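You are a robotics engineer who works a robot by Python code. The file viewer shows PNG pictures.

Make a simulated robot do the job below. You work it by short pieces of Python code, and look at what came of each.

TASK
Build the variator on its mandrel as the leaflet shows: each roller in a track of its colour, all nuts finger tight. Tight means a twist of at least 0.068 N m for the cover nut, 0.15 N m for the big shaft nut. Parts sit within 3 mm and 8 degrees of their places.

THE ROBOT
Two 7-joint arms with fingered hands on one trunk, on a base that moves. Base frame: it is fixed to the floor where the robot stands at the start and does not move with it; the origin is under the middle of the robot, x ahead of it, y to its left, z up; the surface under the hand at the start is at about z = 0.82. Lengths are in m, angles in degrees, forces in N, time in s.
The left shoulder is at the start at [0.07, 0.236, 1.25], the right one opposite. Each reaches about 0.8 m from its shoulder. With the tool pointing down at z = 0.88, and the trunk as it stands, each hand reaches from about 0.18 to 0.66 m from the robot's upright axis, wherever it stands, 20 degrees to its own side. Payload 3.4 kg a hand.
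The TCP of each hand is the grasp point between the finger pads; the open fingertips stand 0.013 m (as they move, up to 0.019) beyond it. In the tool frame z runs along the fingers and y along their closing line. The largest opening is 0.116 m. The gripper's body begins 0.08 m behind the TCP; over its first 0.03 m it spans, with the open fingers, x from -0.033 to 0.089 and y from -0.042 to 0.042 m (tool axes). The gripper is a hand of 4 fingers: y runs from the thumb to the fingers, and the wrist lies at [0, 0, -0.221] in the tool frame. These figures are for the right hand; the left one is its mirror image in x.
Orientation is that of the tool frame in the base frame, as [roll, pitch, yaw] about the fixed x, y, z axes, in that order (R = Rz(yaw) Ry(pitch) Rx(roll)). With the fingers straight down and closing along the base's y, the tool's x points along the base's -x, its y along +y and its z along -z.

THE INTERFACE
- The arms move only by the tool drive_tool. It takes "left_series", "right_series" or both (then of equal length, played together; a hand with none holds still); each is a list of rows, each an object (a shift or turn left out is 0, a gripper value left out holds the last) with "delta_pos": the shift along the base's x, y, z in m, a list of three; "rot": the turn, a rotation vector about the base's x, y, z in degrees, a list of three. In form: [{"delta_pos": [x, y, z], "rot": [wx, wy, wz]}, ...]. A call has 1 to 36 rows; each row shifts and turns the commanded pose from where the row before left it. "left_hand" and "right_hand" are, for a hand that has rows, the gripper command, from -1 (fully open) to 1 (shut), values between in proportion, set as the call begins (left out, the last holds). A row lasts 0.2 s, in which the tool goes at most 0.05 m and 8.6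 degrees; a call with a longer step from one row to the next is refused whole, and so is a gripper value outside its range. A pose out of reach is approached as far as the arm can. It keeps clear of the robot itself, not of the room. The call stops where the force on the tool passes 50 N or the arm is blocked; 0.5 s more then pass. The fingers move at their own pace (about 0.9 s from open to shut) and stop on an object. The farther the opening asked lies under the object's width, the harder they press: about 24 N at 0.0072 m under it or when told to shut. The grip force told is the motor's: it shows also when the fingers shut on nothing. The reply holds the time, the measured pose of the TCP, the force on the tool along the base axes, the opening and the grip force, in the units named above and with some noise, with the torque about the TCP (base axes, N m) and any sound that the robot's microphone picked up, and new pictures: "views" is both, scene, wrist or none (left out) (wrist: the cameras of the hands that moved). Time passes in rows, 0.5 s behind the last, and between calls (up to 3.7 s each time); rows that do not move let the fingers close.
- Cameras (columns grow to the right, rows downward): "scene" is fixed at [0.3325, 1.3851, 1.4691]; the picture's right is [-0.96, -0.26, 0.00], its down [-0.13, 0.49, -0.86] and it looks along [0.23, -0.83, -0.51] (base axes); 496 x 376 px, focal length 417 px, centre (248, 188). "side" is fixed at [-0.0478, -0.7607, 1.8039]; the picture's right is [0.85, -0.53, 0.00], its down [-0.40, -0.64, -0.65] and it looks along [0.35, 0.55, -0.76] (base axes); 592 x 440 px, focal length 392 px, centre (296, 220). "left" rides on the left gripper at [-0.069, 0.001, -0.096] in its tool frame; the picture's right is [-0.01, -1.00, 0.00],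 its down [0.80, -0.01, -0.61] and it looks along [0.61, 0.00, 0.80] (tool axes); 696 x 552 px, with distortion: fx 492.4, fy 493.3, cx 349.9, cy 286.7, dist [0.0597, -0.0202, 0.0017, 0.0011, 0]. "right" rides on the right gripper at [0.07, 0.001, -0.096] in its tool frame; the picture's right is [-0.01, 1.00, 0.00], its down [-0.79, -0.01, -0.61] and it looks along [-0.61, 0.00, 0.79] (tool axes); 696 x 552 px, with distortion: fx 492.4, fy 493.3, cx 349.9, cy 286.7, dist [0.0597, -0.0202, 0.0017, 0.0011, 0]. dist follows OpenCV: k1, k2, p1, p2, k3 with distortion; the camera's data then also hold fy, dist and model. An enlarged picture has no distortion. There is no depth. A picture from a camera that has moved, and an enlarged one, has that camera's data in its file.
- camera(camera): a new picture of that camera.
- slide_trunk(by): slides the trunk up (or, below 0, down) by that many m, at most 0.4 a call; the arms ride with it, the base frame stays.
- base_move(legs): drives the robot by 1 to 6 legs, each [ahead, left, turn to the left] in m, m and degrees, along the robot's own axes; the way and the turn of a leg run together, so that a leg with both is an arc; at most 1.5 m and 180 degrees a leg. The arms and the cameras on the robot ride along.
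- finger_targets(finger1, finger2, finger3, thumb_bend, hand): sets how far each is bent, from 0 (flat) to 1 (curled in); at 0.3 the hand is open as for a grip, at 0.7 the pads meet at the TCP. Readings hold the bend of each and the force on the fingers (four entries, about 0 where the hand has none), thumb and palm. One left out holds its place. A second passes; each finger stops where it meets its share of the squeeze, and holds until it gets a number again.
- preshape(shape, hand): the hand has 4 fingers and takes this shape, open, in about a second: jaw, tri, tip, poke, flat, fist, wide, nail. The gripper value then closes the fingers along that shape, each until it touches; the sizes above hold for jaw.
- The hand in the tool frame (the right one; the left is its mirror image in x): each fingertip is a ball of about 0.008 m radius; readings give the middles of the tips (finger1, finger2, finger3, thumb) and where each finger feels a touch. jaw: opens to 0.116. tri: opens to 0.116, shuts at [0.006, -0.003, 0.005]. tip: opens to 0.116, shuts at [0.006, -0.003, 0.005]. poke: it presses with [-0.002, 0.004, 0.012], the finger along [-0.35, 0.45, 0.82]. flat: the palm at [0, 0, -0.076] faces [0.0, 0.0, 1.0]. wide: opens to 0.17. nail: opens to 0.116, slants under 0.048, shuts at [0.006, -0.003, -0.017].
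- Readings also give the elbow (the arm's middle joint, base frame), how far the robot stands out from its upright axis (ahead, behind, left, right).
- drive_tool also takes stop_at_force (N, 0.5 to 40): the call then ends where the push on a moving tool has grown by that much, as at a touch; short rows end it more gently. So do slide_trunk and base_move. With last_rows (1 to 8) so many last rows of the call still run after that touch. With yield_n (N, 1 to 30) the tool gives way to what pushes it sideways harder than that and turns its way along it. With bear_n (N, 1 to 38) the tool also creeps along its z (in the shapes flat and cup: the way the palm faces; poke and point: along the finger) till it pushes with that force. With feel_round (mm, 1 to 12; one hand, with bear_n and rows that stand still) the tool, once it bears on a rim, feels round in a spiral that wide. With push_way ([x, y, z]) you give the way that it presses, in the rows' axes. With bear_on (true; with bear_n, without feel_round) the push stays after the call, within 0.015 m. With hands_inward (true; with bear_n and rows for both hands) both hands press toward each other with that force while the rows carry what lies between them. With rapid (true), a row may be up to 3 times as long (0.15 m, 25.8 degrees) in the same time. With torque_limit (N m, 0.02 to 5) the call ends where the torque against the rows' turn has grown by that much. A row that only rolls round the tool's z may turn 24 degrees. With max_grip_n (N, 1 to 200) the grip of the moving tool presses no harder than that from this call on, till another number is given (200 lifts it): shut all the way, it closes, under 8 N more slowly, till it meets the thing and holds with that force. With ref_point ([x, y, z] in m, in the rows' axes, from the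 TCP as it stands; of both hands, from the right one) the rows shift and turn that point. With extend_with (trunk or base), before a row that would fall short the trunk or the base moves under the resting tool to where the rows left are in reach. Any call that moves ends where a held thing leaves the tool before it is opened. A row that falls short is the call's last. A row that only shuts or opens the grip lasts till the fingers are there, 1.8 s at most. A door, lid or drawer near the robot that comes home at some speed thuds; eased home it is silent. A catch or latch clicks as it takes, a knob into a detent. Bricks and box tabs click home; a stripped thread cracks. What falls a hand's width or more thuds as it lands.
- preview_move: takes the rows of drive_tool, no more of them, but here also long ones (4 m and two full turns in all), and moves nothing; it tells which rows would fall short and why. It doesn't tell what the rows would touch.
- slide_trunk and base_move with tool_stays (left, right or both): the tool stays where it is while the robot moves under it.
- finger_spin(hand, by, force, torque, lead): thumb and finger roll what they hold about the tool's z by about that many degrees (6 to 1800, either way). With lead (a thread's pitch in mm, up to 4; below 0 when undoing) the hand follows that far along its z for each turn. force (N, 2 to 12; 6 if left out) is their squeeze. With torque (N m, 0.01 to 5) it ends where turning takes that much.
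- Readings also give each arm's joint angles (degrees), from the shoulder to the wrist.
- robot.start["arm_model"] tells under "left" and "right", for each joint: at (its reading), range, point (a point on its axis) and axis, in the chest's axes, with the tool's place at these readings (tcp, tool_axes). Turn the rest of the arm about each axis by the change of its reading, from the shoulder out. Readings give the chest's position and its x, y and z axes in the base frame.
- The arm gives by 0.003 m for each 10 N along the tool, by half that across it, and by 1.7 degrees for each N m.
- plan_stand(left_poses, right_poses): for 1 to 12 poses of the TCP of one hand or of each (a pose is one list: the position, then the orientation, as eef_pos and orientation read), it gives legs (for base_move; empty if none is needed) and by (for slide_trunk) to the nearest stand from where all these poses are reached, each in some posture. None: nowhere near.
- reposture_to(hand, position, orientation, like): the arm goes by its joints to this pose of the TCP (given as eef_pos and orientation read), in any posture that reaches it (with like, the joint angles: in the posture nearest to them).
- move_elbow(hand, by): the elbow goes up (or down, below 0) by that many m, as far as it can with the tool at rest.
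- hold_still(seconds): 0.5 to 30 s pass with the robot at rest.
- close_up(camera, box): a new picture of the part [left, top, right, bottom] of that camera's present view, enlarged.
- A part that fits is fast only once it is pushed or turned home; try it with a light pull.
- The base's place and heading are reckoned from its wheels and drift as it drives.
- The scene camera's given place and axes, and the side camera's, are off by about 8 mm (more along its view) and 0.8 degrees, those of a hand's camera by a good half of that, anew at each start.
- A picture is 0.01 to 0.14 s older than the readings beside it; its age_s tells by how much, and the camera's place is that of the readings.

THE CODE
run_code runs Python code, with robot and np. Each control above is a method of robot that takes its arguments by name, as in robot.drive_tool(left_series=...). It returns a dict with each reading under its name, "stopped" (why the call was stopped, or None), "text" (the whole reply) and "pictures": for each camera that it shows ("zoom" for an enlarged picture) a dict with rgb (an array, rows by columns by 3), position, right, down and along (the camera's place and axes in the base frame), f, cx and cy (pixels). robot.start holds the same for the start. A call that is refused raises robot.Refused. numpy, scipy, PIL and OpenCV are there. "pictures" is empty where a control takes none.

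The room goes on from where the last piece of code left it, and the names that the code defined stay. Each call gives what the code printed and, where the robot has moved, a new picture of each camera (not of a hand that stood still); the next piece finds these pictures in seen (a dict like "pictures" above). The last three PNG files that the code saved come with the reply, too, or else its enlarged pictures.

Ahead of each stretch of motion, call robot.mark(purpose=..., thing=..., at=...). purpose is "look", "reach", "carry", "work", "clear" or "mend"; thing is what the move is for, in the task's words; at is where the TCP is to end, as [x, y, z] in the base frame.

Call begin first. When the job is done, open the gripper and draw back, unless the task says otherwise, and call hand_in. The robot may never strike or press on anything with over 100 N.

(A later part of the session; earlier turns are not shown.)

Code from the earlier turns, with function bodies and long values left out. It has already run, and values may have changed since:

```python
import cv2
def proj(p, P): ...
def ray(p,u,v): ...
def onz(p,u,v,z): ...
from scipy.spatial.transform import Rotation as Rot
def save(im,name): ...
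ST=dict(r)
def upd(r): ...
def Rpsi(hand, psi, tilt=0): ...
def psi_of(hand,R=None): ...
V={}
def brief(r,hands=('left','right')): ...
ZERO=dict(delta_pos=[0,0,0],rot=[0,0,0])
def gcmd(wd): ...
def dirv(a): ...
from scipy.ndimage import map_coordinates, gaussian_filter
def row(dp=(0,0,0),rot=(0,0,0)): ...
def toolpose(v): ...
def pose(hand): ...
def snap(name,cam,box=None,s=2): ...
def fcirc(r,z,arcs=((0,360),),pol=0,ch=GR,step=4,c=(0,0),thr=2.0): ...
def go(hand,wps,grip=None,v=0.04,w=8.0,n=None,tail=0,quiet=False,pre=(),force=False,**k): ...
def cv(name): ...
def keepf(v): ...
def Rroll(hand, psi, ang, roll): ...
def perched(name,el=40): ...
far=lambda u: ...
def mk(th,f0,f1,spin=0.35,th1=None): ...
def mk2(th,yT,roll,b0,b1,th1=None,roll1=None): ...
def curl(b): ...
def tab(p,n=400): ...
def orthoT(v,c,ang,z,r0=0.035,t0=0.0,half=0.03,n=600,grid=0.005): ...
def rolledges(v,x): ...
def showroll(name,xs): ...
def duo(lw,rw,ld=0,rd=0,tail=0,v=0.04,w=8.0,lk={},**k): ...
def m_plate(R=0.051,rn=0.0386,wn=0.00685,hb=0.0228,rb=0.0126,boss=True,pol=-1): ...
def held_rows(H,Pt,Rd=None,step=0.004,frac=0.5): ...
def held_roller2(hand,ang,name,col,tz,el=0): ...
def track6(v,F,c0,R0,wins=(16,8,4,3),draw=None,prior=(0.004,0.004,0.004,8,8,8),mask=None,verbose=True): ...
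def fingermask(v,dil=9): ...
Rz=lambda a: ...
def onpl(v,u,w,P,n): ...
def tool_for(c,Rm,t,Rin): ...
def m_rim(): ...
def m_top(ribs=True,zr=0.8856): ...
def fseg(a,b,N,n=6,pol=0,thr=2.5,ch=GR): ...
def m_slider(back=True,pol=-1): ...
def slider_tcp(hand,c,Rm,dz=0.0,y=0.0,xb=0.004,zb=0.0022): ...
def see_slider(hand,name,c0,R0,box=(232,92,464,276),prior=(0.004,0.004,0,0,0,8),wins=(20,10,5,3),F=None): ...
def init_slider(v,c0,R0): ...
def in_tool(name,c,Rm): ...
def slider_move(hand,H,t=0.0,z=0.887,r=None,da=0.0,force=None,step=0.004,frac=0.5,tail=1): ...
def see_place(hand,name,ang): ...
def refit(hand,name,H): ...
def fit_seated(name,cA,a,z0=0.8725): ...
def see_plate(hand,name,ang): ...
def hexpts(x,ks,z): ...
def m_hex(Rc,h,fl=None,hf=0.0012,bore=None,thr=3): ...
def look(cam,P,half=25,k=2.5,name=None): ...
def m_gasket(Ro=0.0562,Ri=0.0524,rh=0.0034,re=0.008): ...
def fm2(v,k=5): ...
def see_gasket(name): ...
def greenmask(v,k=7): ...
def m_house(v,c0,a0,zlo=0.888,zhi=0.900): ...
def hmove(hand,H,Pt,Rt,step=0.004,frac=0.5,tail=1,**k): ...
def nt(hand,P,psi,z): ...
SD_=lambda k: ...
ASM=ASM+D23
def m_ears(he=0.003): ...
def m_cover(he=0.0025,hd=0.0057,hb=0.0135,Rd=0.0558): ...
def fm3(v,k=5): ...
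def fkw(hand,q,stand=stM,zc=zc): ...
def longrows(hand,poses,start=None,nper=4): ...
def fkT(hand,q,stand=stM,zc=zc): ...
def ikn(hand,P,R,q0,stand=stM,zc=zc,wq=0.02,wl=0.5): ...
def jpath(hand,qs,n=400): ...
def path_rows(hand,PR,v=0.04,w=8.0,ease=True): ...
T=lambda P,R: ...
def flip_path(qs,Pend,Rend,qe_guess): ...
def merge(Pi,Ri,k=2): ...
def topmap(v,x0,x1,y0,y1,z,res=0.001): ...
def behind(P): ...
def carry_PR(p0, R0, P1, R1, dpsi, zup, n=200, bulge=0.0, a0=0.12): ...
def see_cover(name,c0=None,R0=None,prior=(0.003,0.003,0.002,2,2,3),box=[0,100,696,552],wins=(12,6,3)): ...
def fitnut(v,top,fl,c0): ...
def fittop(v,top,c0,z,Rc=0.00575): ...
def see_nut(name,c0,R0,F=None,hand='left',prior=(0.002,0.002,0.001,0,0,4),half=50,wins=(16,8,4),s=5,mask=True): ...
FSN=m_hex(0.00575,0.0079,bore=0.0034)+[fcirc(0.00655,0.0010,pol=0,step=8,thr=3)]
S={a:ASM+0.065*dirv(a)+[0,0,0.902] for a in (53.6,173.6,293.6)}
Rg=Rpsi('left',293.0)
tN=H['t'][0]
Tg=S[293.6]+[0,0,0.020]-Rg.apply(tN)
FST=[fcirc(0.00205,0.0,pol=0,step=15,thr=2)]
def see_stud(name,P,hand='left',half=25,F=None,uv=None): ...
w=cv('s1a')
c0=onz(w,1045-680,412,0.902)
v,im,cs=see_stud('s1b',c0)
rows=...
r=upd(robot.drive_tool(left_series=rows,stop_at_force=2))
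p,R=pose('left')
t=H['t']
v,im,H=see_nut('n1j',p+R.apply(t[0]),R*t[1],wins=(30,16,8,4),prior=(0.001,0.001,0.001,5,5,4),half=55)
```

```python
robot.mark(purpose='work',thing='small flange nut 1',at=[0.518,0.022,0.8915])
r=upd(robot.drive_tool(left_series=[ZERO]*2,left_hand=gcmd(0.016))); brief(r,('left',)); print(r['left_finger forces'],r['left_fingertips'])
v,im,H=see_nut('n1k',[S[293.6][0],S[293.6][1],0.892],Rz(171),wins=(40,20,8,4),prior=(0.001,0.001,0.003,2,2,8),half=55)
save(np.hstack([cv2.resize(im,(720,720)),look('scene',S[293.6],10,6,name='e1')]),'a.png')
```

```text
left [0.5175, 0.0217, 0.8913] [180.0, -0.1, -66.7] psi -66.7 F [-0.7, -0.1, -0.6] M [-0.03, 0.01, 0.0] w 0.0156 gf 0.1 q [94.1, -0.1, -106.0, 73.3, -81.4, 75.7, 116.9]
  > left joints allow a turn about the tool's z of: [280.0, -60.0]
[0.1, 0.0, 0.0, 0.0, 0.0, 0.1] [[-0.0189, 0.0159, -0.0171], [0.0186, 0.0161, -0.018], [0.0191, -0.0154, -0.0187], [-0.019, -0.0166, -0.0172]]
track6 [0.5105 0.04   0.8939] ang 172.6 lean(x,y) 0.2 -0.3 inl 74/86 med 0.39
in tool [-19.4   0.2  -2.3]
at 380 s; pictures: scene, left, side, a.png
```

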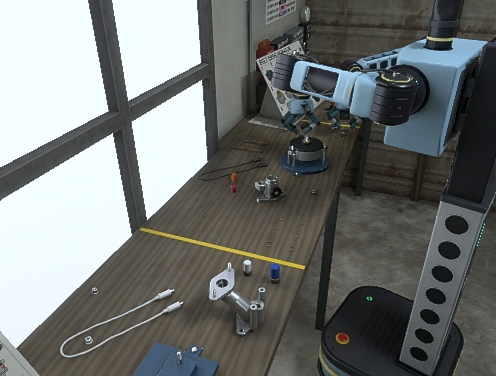

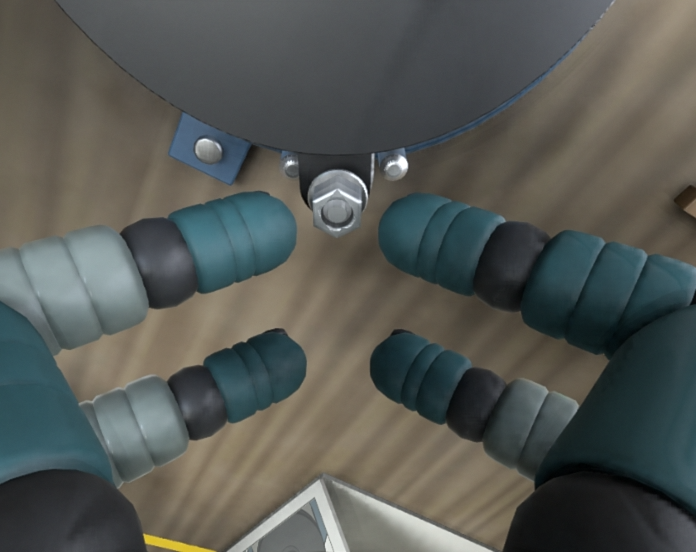

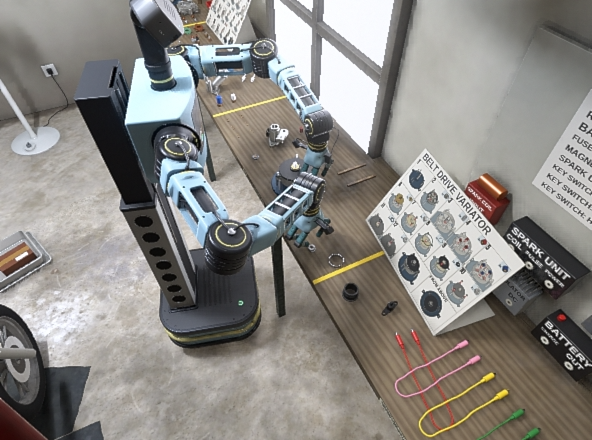

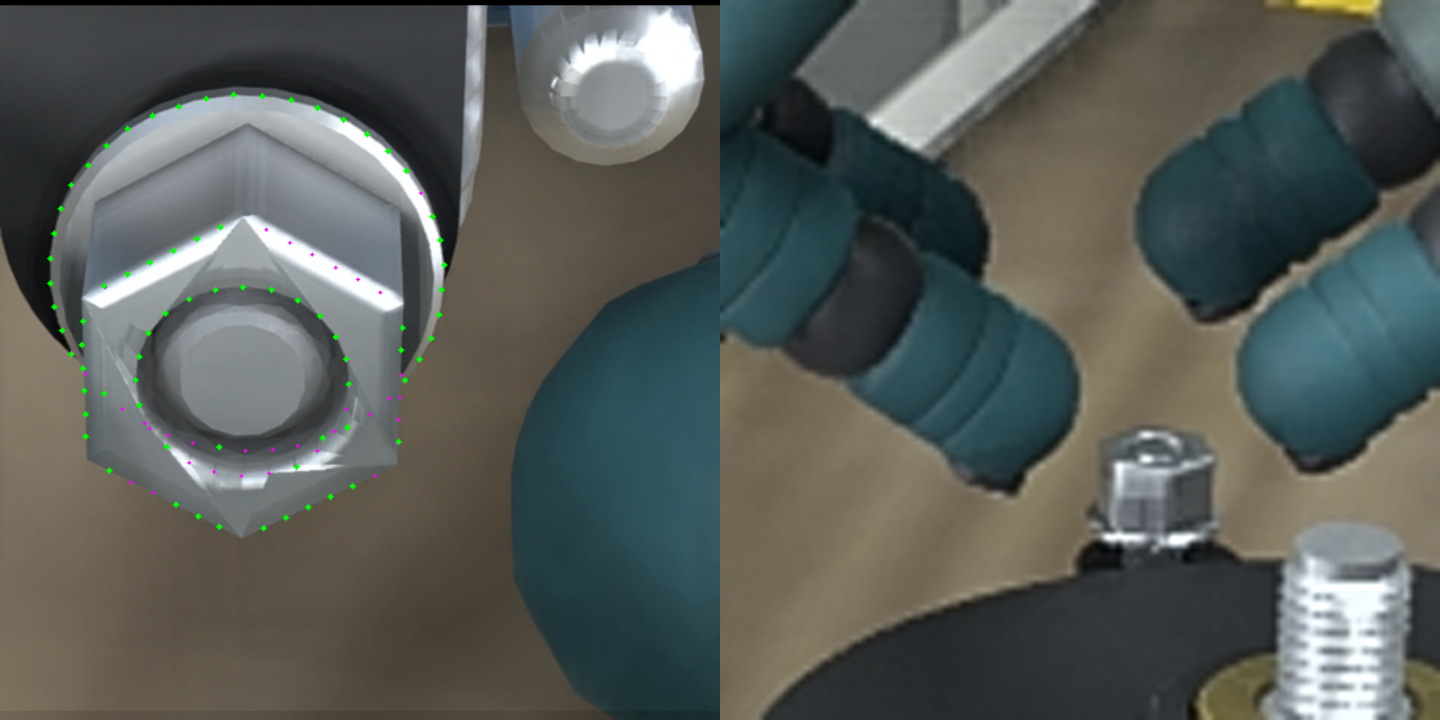

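```python
d=H['P']-(H['p']+H['R'].apply([-0.0191,0,-0.0023])); print(d.round(4))
robot.mark(purpose='work',thing='small flange nut 1',at=[0.518,0.022,0.8835])
dz=0.8835-ST['left_eef_pos'][2]
r=upd(robot.drive_tool(left_series=[row((d[0],d[1],dz/2)),row((0,0,dz/2)),ZERO])); brief(r,('left',))
v,im0,H0=see_nut('n1l',H['P'],H['Rm'],wins=(20,8,4),prior=(0.001,0.001,0.001,1,1,4),half=55)
t0=r['t']
r=upd(robot.finger_spin(hand='left',by=30,force=5,torque=0.05)); print(r['text'])
v,im,H=see_nut('n1m',H0['P'],Rz(-25)*H0['Rm'],wins=(40,20,8,4),prior=(0.001,0.001,0.001,1,1,15),half=55)
save(np.hstack([im0,im]),'a.png')
```

```text
[-0.0003  0.0002  0.    ]
left [0.5183, 0.0223, 0.8843] [180.0, 0.0, -66.7] psi -66.7 F [-0.3, 0.6, 0.2] M [-0.02, 0.0, -0.02] w 0.0157 gf 0.1 q [93.3, -0.3, -106.5, 72.8, -81.8, 75.1, 116.8]
  > left joints allow a turn about the tool's z of: [280.0, -60.0]
track6 [0.511  0.0404 0.8943] ang 173.2 lean(x,y) -0.4 -0.5 inl 41/59 med 0.66
in tool [-19.2   0.6  -9.5]
t: 390.6
left_eef_pos: [0.5165, 0.0229, 0.8844]
left_orientation: [-179.9, 0.4, -86.6]
left_contact_force: [-0.9, -1.1, 1.0]
left_mean force: [-1.45, -0.89, 0.18]
left_moment: [0.0, -0.01, 0.02]
left_width: 0.0009
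left_gripper_force: 5.2
left_shape: nail
left_bend: [0.72, 0.76, 0.76, 0.54]
left_finger forces: [5.1, 0.0, 0.1, 0.1, 3.7, 0.1]
left_fingertips: [[-0.0193, 0.0148, -0.017], [0.0187, 0.0058, -0.0183], [0.0191, -0.0057, -0.0175], [-0.0184, -0.0071, -0.0181]]
left_touch: [[-0.0187, 0.0089, -0.0171], -, -, [-0.0185, -0.0011, -0.0175]]
left_joint angles: [92.6, -0.5, -105.8, 72.4, -82.6, 76.1, 97.0]
left_elbow: [0.5042, 0.319, 1.1783]
right_eef_pos: [0.3702, -0.1568, 0.856]
right_orientation: [-179.7, -0.3, -78.6]
right_contact_force: [-0.1, 0.8, 0.1]
right_mean force: [0.05, 0.01, -0.02]
right_moment: [-0.02, 0.01, 0.0]
right_width: 0.0341
right_gripper_force: 0.1
right_shape: nail
right_bend: [0.62, 0.62, 0.62, 0.48]
right_finger forces: [0.0, 0.1, 0.0, 0.1, 0.1, 0.0]
right_fingertips: [[0.019, 0.0248, -0.0168], [-0.0191, 0.0245, -0.0163], [-0.0195, -0.0236, -0.0179], [0.0195, -0.0253, -0.0168]]
right_joint angles: [71.8, 72.6, -87.8, 120.0, -103.0, 79.4, 15.2]
right_elbow: [0.0889, -0.2613, 1.1412]
trunk travel left (down, up): [-0.68, 0.26]
robot x, y, heading: [0.108, 0.2599, -21.8]
stands out: [0.536, 0.263, 0.293, 0.556]
chest position: [0.112, 0.2547, 1.1733]
chest axes: [[0.9273, -0.3742, -0.0025], [0.3742, 0.9273, 0.0017], [0.0017, -0.0025, 1.0]]
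fingers rolled: 8.0
strokes: 1
stopped: the grip shut on nothing
track6 [0.5108 0.0405 0.8936] ang 157.6 lean(x,y) -0.9 -0.0 inl 20/33 med 1.02
in tool [-18.4   5.5  -8.7]
at 391 s; pictures: scene, left, side, a.png
```

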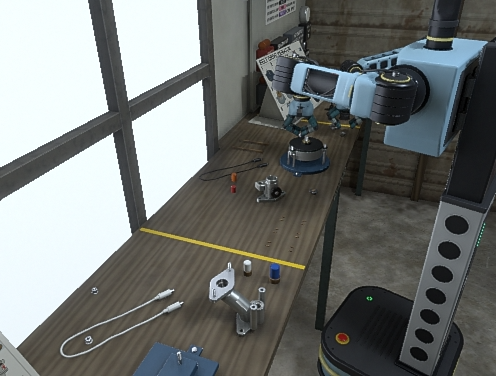

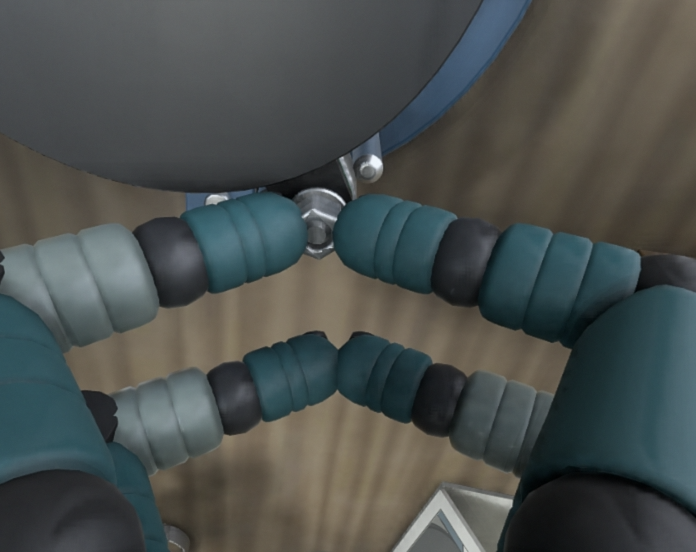

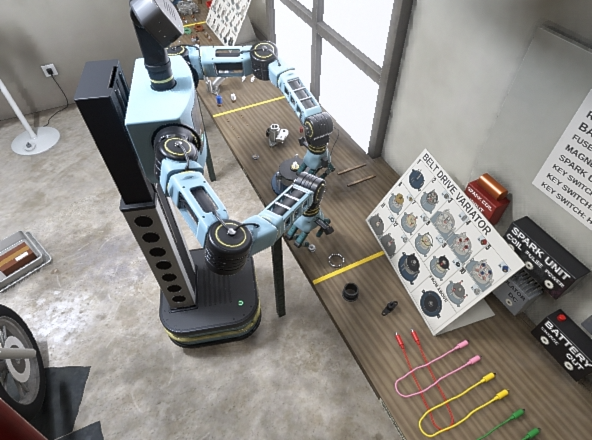

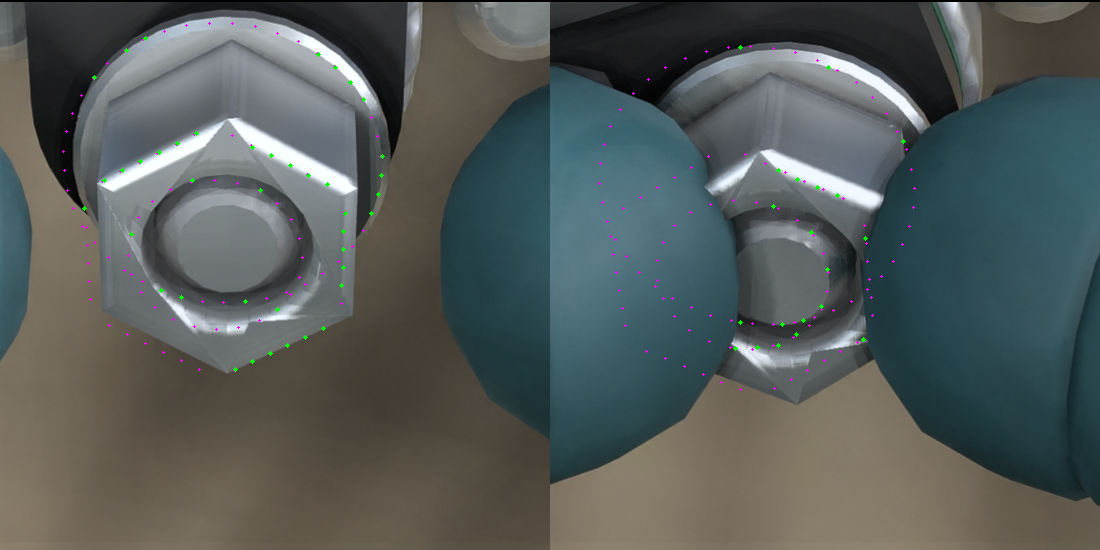

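```python
SX={'left':-1,'right':1}
def pinchP(hand,z=-0.018):
    p,R=pose(hand); return p+R.apply([0.0191*SX[hand],0,z])
def turn_rows(ang,shift=(0,0,0),w=8.4,nshift=3):
    n=int(np.ceil(abs(ang)/w+0.5)); wt=np.ones(n)
    if n>2: wt[-1]=0.5
    wt=wt/wt.sum(); m=min(nshift,n)
    return [row(np.array(shift)/m if i<m else (0,0,0),(0,0,ang*wt[i])) for i in range(n)]
def refp(hand): 
    p,R=pose(hand); return [float(x) for x in R.apply([0.0191*SX[hand],0,-0.018])]
def psi_now(hand): return psi_of(hand)%360
ST1=np.array([0.5108,0.0404]); S[293.6][:2]=ST1
d=np.r_[ST1-pinchP('left')[:2],0.8845-ST['left_eef_pos'][2]]; print(d)
robot.mark(purpose='work',thing='small flange nut 1',at=[0.529,0.034,0.8845])
rows=[ZERO,row(d)]+turn_rows(340-psi_now('left'))
print(robot.preview_move(left_series=rows,ref_point=refp('left'))['text'][:200] if False else '')
r=upd(robot.drive_tool(left_series=rows,left_hand=gcmd(0.017),ref_point=refp('left'),stop_at_force=None) if False else robot.drive_tool(left_series=rows,left_hand=gcmd(0.017),ref_point=refp('left'))); brief(r,('left',))
def see_nut2(name,P,a,hand='left',F=None,half=55,zs=0.002):
    # coarse search over place and angle, then fine fit
    F=F or FSN
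    b=robot.camera(camera=hand)['pictures'][hand]; u=proj(b,np.array(P,float)[None]+[0,0,0.005])[0]
    snap(name,hand,[int(u[0])-half,max(0,int(u[1])-half),int(u[0])+half,max(0,int(u[1])-half)+2*half],s=5); v=cv(name)
    g=gaussian_filter(v['rgb'].astype(np.float32).mean(2),2.0); gy,gx=np.gradient(g); mk=fm3(v); gx[mk]=0; gy[mk]=0
    Pm=np.vstack([f['P'] for f in F]); Tm=np.vstack([f['T'] for f in F]); best=[]
    for da in range(-30,30,3):
        Rn=Rz(a+da); Pw=Rn.apply(Pm)+P; uv=proj(v,Pw); t=proj(v,Pw+1e-4*Rn.apply(Tm))-uv; nn=np.stack([t[:,1],-t[:,0]],1); nn/=np.linalg.norm(nn,axis=1)[:,None]
        for du in range(-60,61,3):
            dv=np.arange(-60,61,3); U=np.clip((uv[:,0]+du).round().astype(int),0,g.shape[1]-1)[None]; W=np.clip((uv[:,1][None]+dv[:,None]).round().astype(int),0,g.shape[0]-1)
            sc=np.minimum(np.abs(gx[W,U]*nn[:,0]+gy[W,U]*nn[:,1]),4).sum(1); i=sc.argmax(); best.append((sc[i],da,du,dv[i]))
    _,da,du,dv=max(best); top=np.array(P)+[0,0,0.006]; u=proj(v,top[None])[0]+[du,dv]; c0=onz(v,u[0],u[1],top[2])-[0,0,0.006]
    im=v['rgb'].copy(); c,Rn=track6(v,F,c0,Rz(a+da),wins=(6,4,3),prior=(0.002,0.002,zs,0,0,4),draw=im,mask=mk); p,R=toolpose(V[name]); t=in_tool(name,c,Rn); print('in tool',(t[0]*1000).round(1))
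    xx=Rn.apply([1,0,0]); return v,im,dict(P=c,Rm=Rn,p=p,R=R,t=t,a=np.degrees(np.arctan2(xx[1],xx[0])))
v,im,H=see_nut2('n1n',np.r_[ST1,0.894],160); save(im,'a.png')
```

```text
[-0.0053 -0.0019  0.0001]

left [0.529, 0.0323, 0.8852] [-179.7, 0.5, -20.2] psi -20.2 F [0.1, -0.6, 0.6] M [0.02, 0.02, 0.0] w 0.0173 gf 0.0 q [94.2, 1.4, -107.7, 73.2, -80.4, 74.8, 161.6]
  > left joints allow a turn about the tool's z of: [330.0, -10.0]
track6 [0.5096 0.0411 0.8947] ang 157.8 lean(x,y) 0.0 0.0 inl 69/78 med 0.45
in tool [-21.3  -0.7  -8.9]
at 395 s; pictures: scene, left, side, a.png
```

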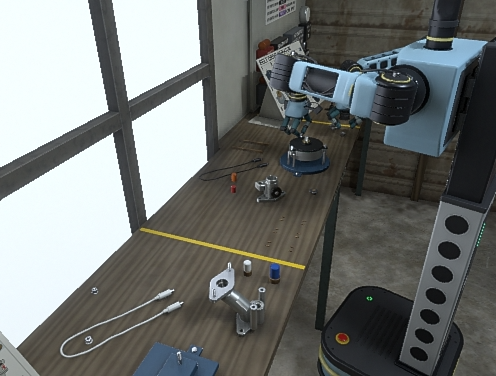

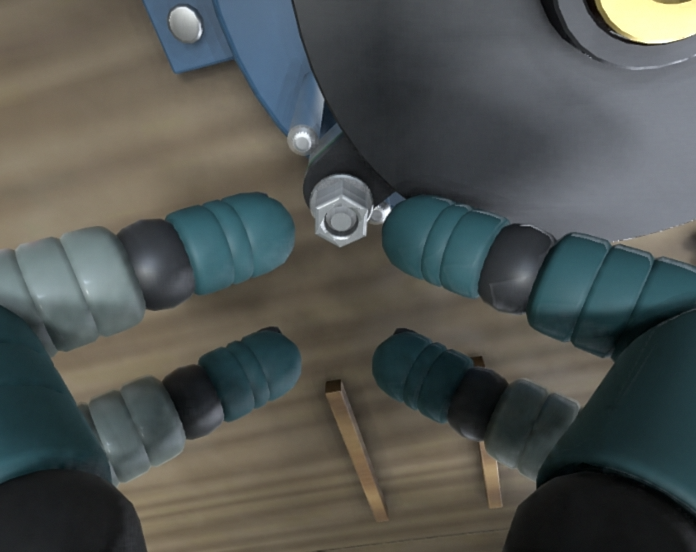

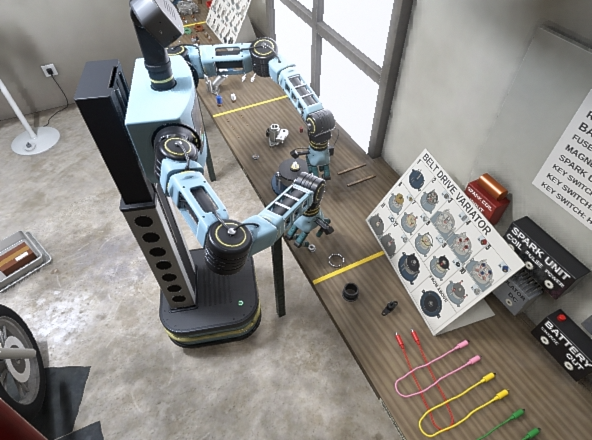

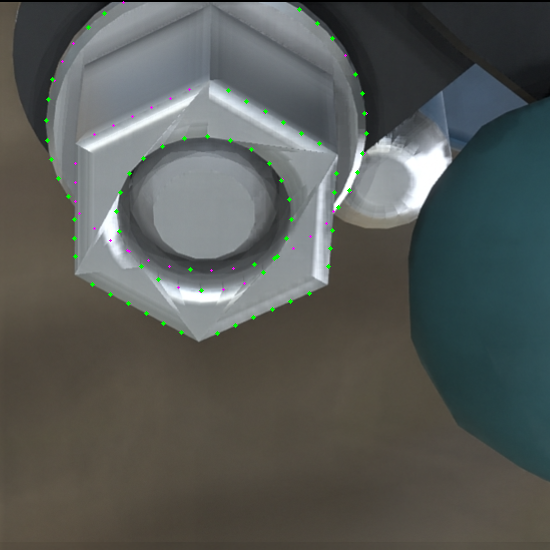

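```python
def tq(r,hand):
    R=Rot.from_euler('xyz',r[hand+'_orientation'],degrees=True); a=R.apply([0.0191*SX[hand],0,-0.018]); F=np.array(r[hand+'_contact_force']); M=np.array(r[hand+'_moment'])
    return (M-np.cross(a,F))[2],F
def tqmean(hand,n=12):
    o=[]
    for i in range(n):
        q=robot.camera(camera='scene')
        if hand+'_moment' not in q: return None
        t,F=tq(q,hand); o.append(np.r_[t,F])
    o=np.array(o); return o.mean(0).round(3),(o.std(0)/np.sqrt(n)).round(3)
print('free',tqmean('left'))
d=H['R'].apply([-0.0017,-0.0005,0]); d[2]=-0.0005
rows=[row(d),ZERO,ZERO]+turn_rows(-113)
r=upd(robot.drive_tool(left_series=rows,left_hand=1,max_grip_n=8,ref_point=refp('left'),torque_limit=0.12)); brief(r,('left',)); print(r['t'],r['left_finger forces'],r['left_fingertips'],tq(r,'left'),tqmean('left'))
v,im,H=see_nut2('n1o',np.r_[ST1,0.894],45); save(np.hstack([cv2.resize(im,(720,720)),look('scene',S[293.6],20,3,name='e1')]),'a.png')
```

```text
free None
left [0.4967, 0.027, 0.886] [-179.7, 0.2, -133.1] psi -133.1 F [0.4, -1.4, 6.5] M [0.12, -0.08, -0.05] w 0.0002 gf 7.9 q [92.2, 0.9, -104.1, 78.2, -85.4, 76.8, 55.4]
  > left_touch: [[-0.0193, 0.0039, -0.011], -, -, [-0.0192, -0.0058, -0.0101]]
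  > left joints allow a turn about the tool's z of: [220.0, -120.0]
400.1 [7.9, 0.0, 0.1, 0.0, 10.5, 0.1] [[-0.0187, 0.007, -0.0191], [0.0189, 0.0049, -0.0186], [0.0188, -0.0045, -0.0194], [-0.0178, -0.0083, -0.0178]] (np.float64(-0.026300001946576383), array([ 0.4, -1.4,  6.5])) None
track6 [0.5124 0.0411 0.8938] ang 48.7 lean(x,y) 0.0 0.0 inl 19/22 med 0.42
in tool [-20.6  -1.1  -7.1]
at 400 s; pictures: scene, left, side, a.png
```

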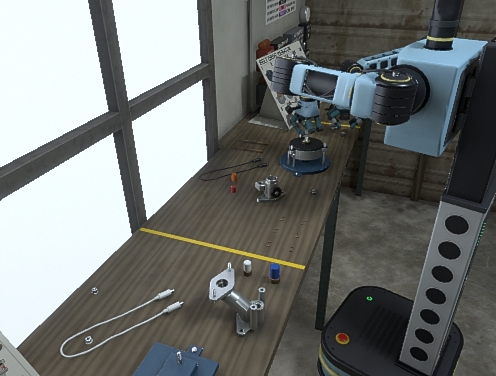

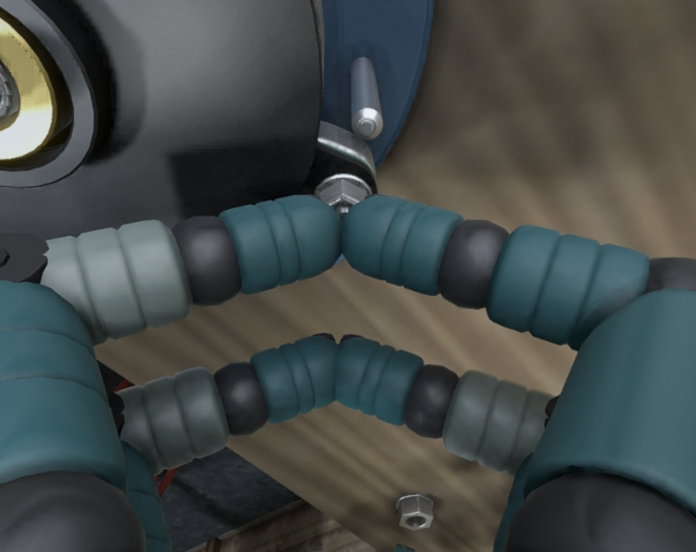

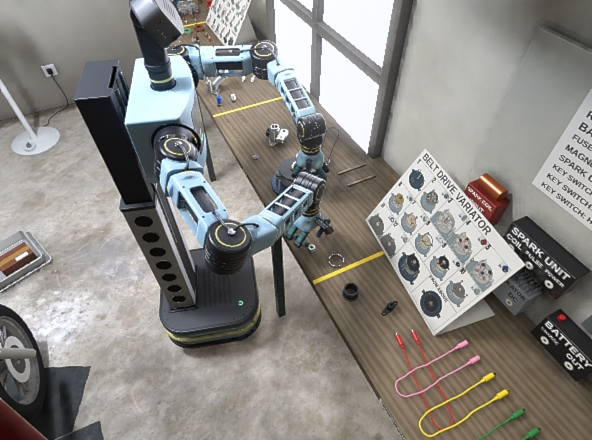

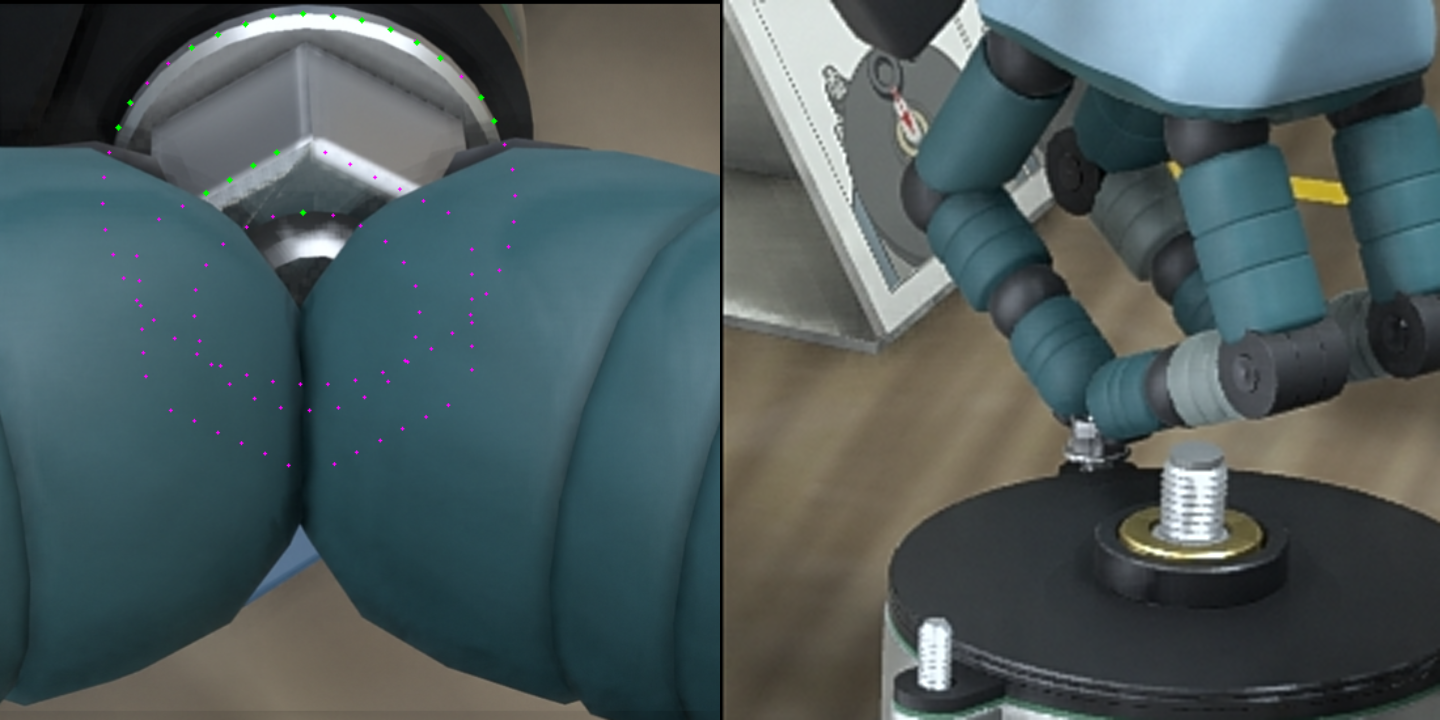

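```python
w=cv('e1'); p,R=pose('left')
# register on the shaft top seen in the same picture
ush=proj(w,(ASM+[0,0,0.920])[None])[0]; du=np.array([(1197-720)/3,456/3])-ush; print('offset px',du)
for nm,(u,vv),xx in (('near PIP cap',(1247-720,372),-0.030),('far PIP cap',(1399-720,326),0.008)):
    d=ray(w,u/3-du[0],vv/3-du[1]); o=np.array(w['position']); ol=R.inv().apply(o-p); dl=R.inv().apply(d); s=(xx-ol[0])/dl[0]; print(nm,(ol+s*dl).round(4),(o+s*d).round(4))
print('px per mm', np.linalg.norm(proj(w,(ASM+[0,0,0.921])[None])[0]-ush)*3)
```

```text
offset px [7.2657 1.6133]
near PIP cap [-0.03    0.0543 -0.0459] [0.4781 0.0866 0.932 ]
far PIP cap [ 0.008   0.0521 -0.0459] [0.4537 0.0573 0.9319]
px per mm 5.050679045150367
at 400 s; pictures: none, as the robot has not moved
```

```python
RX={'left':0.0178,'right':0.0191}
def refp(hand):
    p,R=pose(hand); return [float(x) for x in R.apply([RX[hand]*SX[hand],0,-0.018])]
def pinchP(hand): return pose(hand)[0]+np.array(refp(hand))
LOG=[]
def windback(hand,to,shift=(0,0,0),wd=0.017,ang=None):
    a=ang if ang is not None else (to-psi_now(hand))%360
    rows=[ZERO]+turn_rows(a,shift,nshift=6)
    r=upd(robot.drive_tool(**{hand+'_series':rows,hand+'_hand':gcmd(wd)},ref_point=refp(hand)))
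    if r['stopped']: print('STOP',r['stopped'])
    return r
def stroke(hand,ang,shift=(0,0,0),grip=8,tl=0.12,w=8.4,pre=1,tail=0):
    rows=([row(shift)] if np.linalg.norm(shift)>0 else [])+[ZERO]*pre+turn_rows(-ang,w=w)+[ZERO]*tail
    r=upd(robot.drive_tool(**{hand+'_series':rows,hand+'_hand':1},max_grip_n=grip,ref_point=refp(hand),torque_limit=tl))
    t,F=tq(r,hand); print('t %.1f psi %.1f z %.4f torque %.3f F'%(r['t'],psi_now(hand),r[hand+'_eef_pos'][2],t),F,'ff',r[hand+'_finger forces'],'gf',r[hand+'_gripper_force'],r[hand+'_touch'] if hand+'_touch' in r else '', r['stopped'] or '')
    return r
ST1=np.array([0.5113,0.0398])
robot.mark(purpose='work',thing='small flange nut 1',at=[0.513,0.028,0.885])
d=np.r_[ST1-pinchP('left')[:2],0.001]; print(d)
r=windback('left',340,shift=d); print(ST['left_eef_pos'],psi_now('left'))
v,im1,H=see_nut2('n1p',np.r_[ST1,0.894],45)
r=stroke('left',120)
if not r['stopped']:
    r=windback('left',None,ang=120); print(ST['left_eef_pos'],psi_now('left'))
    v,im2,H=see_nut2('n1q',np.r_[ST1,0.8935],40)
    save(np.hstack([im1,im2,look('scene',S[293.6]-[0,0,0.006],9,550/108,name='e1')[:550]]),'a.png')
```

```text
[ 0.0017 -0.0007  0.001 ]
[0.5271, 0.0345, 0.8851] 340.1
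track6 [0.5094 0.0423 0.8935] ang 48.1 lean(x,y) 0.0 0.0 inl 66/74 med 0.44
in tool [-20.2  -1.2  -8.3]
t 410.8 psi 219.8 z 0.8850 torque 0.021 F [-0.9  1.9  2.4] ff [6.7, 0.1, 0.0, 0.1, 4.2, 0.1] gf 8.0 [[-0.0194, 0.0045, -0.0098], None, None, [-0.0195, -0.0055, -0.0113]] 
[0.5262, 0.0336, 0.8864] 340.1
track6 [0.5091 0.0415 0.8946] ang 41.3 lean(x,y) 0.0 0.0 inl 72/81 med 0.44
in tool [-19.5  -0.7  -7.7]
at 417 s; pictures: scene, left, side, a.png
```

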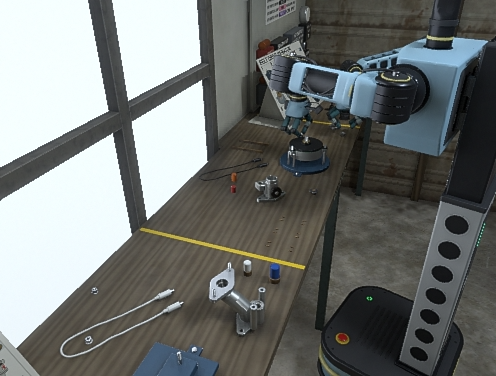

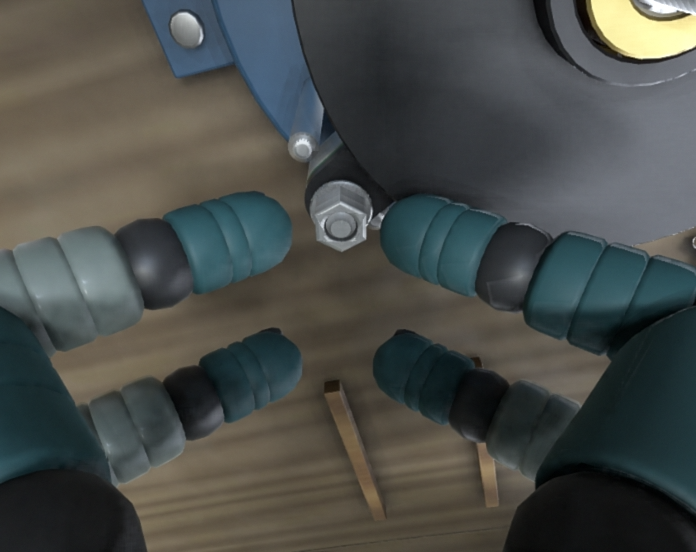

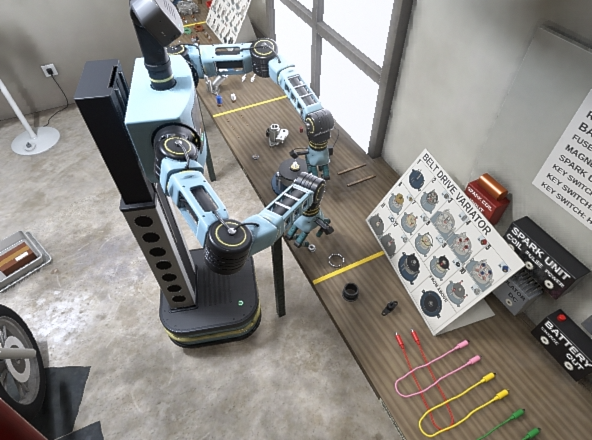

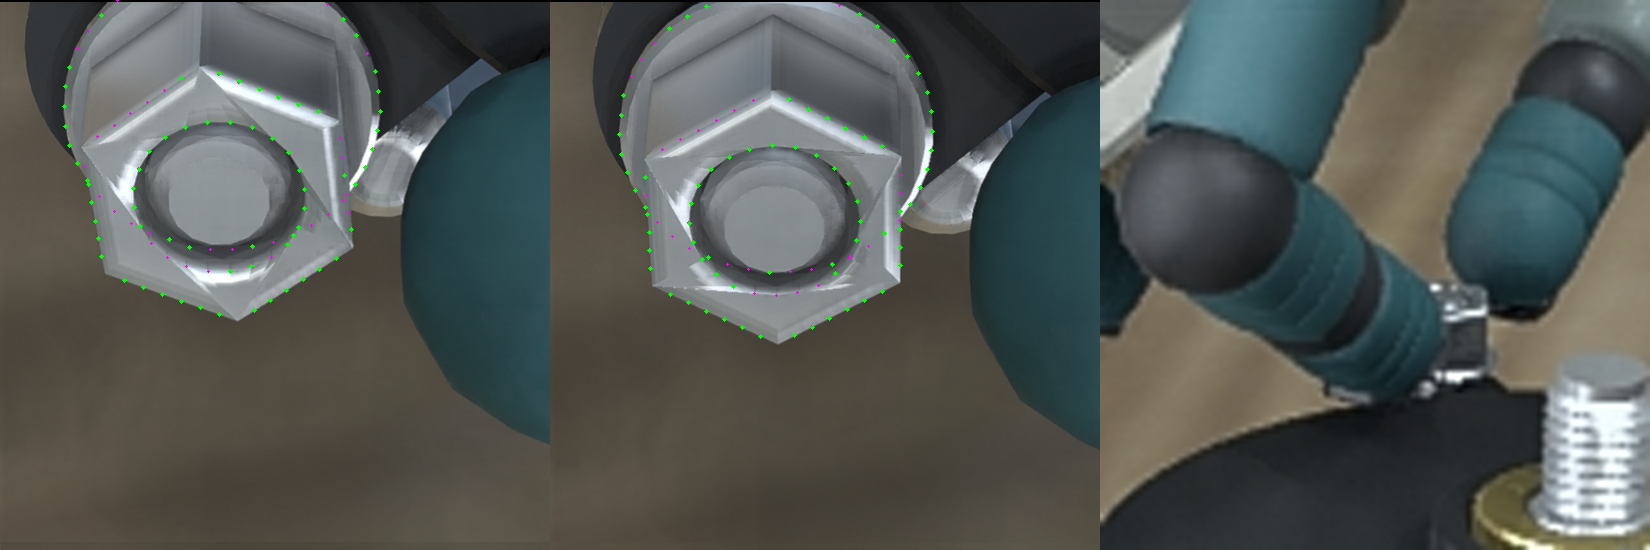

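```python
def emerge(v,H,im=None,Rt=0.00200,h=0.0079,e0=0.0):
    # height of the stud's flat tip over the nut's top, from the same picture
    g=gaussian_filter(v['rgb'].astype(np.float32).mean(2),1.0); a=np.radians(np.arange(0,360,6)); best=[]
    for e in np.arange(-0.002,0.008,0.00005):
        c=H['P']+[0,0,h+e]; sc=0
        P1=proj(v,c+np.stack([np.cos(a),np.sin(a),0*a],1)*(Rt-0.00008)); P2=proj(v,c+np.stack([np.cos(a),np.sin(a),0*a],1)*(Rt+0.00008))
        d=np.abs(map_coordinates(g,[P1[:,1],P1[:,0]],order=1)-map_coordinates(g,[P2[:,1],P2[:,0]],order=1))
        Pi_=proj(v,np.vstack([c+np.stack([np.cos(a),np.sin(a),0*a],1)*rr for rr in (Rt*0.5,Rt*0.9)])); sd=map_coordinates(g,[Pi_[:,1],Pi_[:,0]],order=1).std()
        best.append((np.minimum(d,12).mean()-0.5*sd,e))
    e=max(best)[1]
    if im is not None:
        for q in proj(v,H['P']+[0,0,h+e]+np.stack([np.cos(a),np.sin(a),0*a],1)[::3]*Rt): cv2.circle(im,(int(q[0]),int(q[1])),2,(255,0,0),-1)
    return e
print('emerge',emerge(v,H))
ims=[]
for k in range(4):
    r=stroke('left',120)
    t,F=tq(r,'left')
    if r['stopped'] or t>0.06: break
    r=windback('left',None,ang=120)
    v,im,H=see_nut2('n1r%d'%k,np.r_[0.5093,0.0417,0.893-0.0003*k],41); print('emerge %.2f mm'%(1000*emerge(v,H,im))); ims.append(im[:400,:400])
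if ims: save(np.hstack(ims),'a.png')
```

```text
emerge 0.0006499999999999952
t 425.4 psi 219.9 z 0.8854 torque 0.044 F [-0.5  2.7  2.7] ff [7.5, 0.0, 0.1, 0.1, 4.8, 0.1] gf 8.0 [[-0.0182, 0.0042, -0.0109], None, None, [-0.0177, -0.0045, -0.0106]] 
track6 [0.5107 0.0421 0.8938] ang 42.0 lean(x,y) 0.0 0.0 inl 77/85 med 0.41
in tool [-19.1  -1.9  -7.8]
emerge 0.95 mm
t 433.9 psi 220.1 z 0.8859 torque 0.010 F [-0.9 -0.1  3.4] ff [7.5, 0.0, 0.0, 0.0, 7.1, 0.0] gf 8.0 [[-0.0213, 0.0049, -0.0099], None, None, [-0.0188, -0.0054, -0.0098]] 
track6 [0.5091 0.0419 0.8928] ang 40.4 lean(x,y) 0.0 0.0 inl 80/89 med 0.51
in tool [-19.6  -2.2  -6.9]
emerge 1.25 mm
t 443.4 psi 219.8 z 0.8856 torque 0.056 F [-1.5  3.8  2.3] ff [7.9, 0.1, 0.1, 0.0, 3.2, 0.1] gf 7.6 [[-0.0206, 0.0045, -0.0106], None, None, [-0.0173, -0.0064, -0.0102]] 
track6 [0.5111 0.0413 0.8931] ang 46.9 lean(x,y) 0.0 0.0 inl 82/87 med 0.48
in tool [-20.4  -2.1  -7.3]
emerge 1.65 mm
t 454.9 psi 219.9 z 0.8858 torque -0.026 F [-2.9  4.1  6.5] ff [6.6, 0.0, 0.0, 0.1, 2.0, 0.0] gf 8.5 [[-0.0216, 0.0027, -0.0099], None, None, [-0.0204, -0.0072, -0.0107]] 
track6 [0.51   0.0412 0.8919] ang 39.6 lean(x,y) 0.0 0.0 inl 75/82 med 0.42
in tool [-19.6  -1.8  -6.3]
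emerge 1.95 mm
at 460 s; pictures: scene, side, a.png
```

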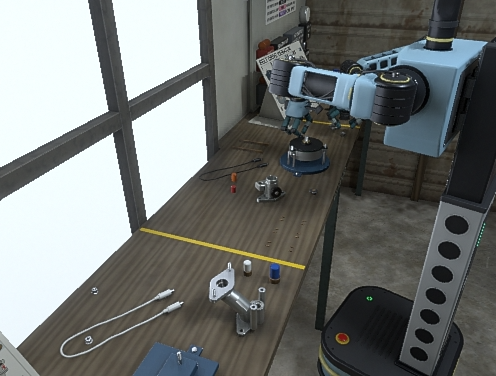

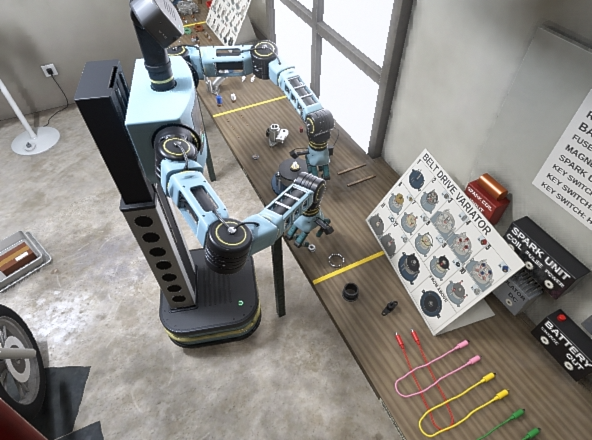

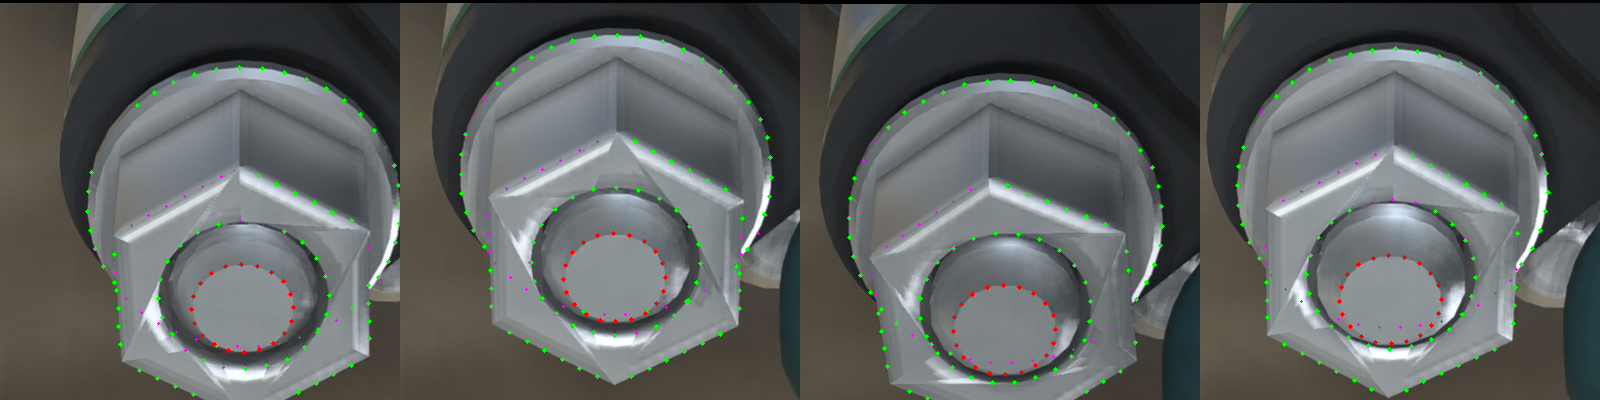

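```python
def run_down(hand,nmax,P,a,shift=(0,0,0),ang=120,tag='x',grip=8,tl=0.12,F=None,ekw={},emax=9,wd=0.017,dz=0.0):
    ims=[]; global H,v
    for k in range(nmax):
        r=stroke(hand,ang,shift=shift if k==0 else (0,0,0),grip=grip,tl=tl)
        t,Fo=tq(r,hand)
        if r['stopped'] or t>0.075: break
        c=np.r_[np.clip(Fo[:2]*0.00025,-0.001,0.001)*(np.linalg.norm(Fo[:2])>2),dz]
        r=windback(hand,None,ang=ang,shift=c,wd=wd)
        v,im,H=see_nut2(tag+str(k),P,a,hand=hand,F=F); P=H['P']; a=H['a']; e=emerge(v,H,im,**ekw); print('emerge %.2f mm'%(1000*e)); ims.append(im[:450,:450])
        if e>emax: break
    if ims: save(np.hstack(ims[-4:]),'a.png')
    return r
r=run_down('left',6,H['P'],H['a'],shift=(-0.0003,0.0015,-0.0003),tag='n1s')
```

```text
t 463.5 psi 220.2 z 0.8848 torque -0.014 F [-1.2  2.   0.4] ff [7.0, 0.0, 0.1, 0.0, 4.8, 0.0] gf 7.8 [[-0.02, 0.0046, -0.0102], None, None, [-0.0175, -0.006, -0.0102]] 
track6 [0.5096 0.0416 0.8919] ang 41.1 lean(x,y) 0.0 0.0 inl 75/80 med 0.41
in tool [-19.4   0.1  -6.8]
emerge 2.20 mm
t 473.7 psi 220.0 z 0.8849 torque 0.045 F [-0.3 -0.6  1.8] ff [5.7, 0.1, 0.0, 0.0, 5.2, 0.0] gf 8.3 [[-0.0204, 0.0051, -0.0106], None, None, [-0.0175, -0.0055, -0.0107]] 
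track6 [0.5094 0.0416 0.8911] ang 39.5 lean(x,y) 0.0 0.0 inl 74/80 med 0.47
in tool [-18.5   0.2  -6.3]
emerge 2.60 mm
t 483.8 psi 219.9 z 0.8851 torque 0.004 F [-0.6 -0.8  3.1] ff [6.7, 0.0, 0.1, 0.0, 6.6, 0.1] gf 7.8 [[-0.0192, 0.0055, -0.0094], None, None, [-0.0173, -0.0045, -0.0098]] 
track6 [0.5093 0.0416 0.8912] ang 40.5 lean(x,y) 0.0 0.0 inl 71/78 med 0.30
in tool [-18.6  -0.7  -5.6]
emerge 2.95 mm
t 494.3 psi 219.7 z 0.8860 torque -0.014 F [-0.2 -0.6  2.3] ff [6.6, 0.0, 0.0, 0.1, 6.9, 0.0] gf 7.9 [[-0.0195, 0.0059, -0.0106], None, None, [-0.0164, -0.0039, -0.0107]] 
track6 [0.5108 0.0416 0.8907] ang 40.4 lean(x,y) 0.0 0.0 inl 77/78 med 0.42
in tool [-19.3  -0.9  -5.6]
emerge 3.20 mm
t 504.2 psi 220.0 z 0.8853 torque 0.030 F [-0.5 -0.4  1.7] ff [7.5, 0.0, 0.0, 0.1, 6.5, 0.0] gf 7.8 [[-0.0202, 0.0046, -0.0102], None, None, [-0.0173, -0.0051, -0.0099]] 
track6 [0.5101 0.0422 0.8904] ang 39.7 lean(x,y) 0.0 0.0 inl 72/78 med 0.32
in tool [-20.3  -0.8  -5.4]
emerge 3.50 mm
t 514.6 psi 220.0 z 0.8860 torque 0.006 F [-0.7 -0.3  4.5] ff [7.2, 0.0, 0.1, 0.1, 7.1, 0.0] gf 7.5 [[-0.0176, 0.0023, -0.0116], None, None, [-0.019, -0.0021, -0.0124]] 
track6 [0.5096 0.0421 0.8907] ang 13.4 lean(x,y) 0.0 0.0 inl 70/77 med 0.30
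in tool [-19.6  -0.9  -5. ]
emerge 3.70 mm
at 520 s; pictures: scene, side, a.png
```

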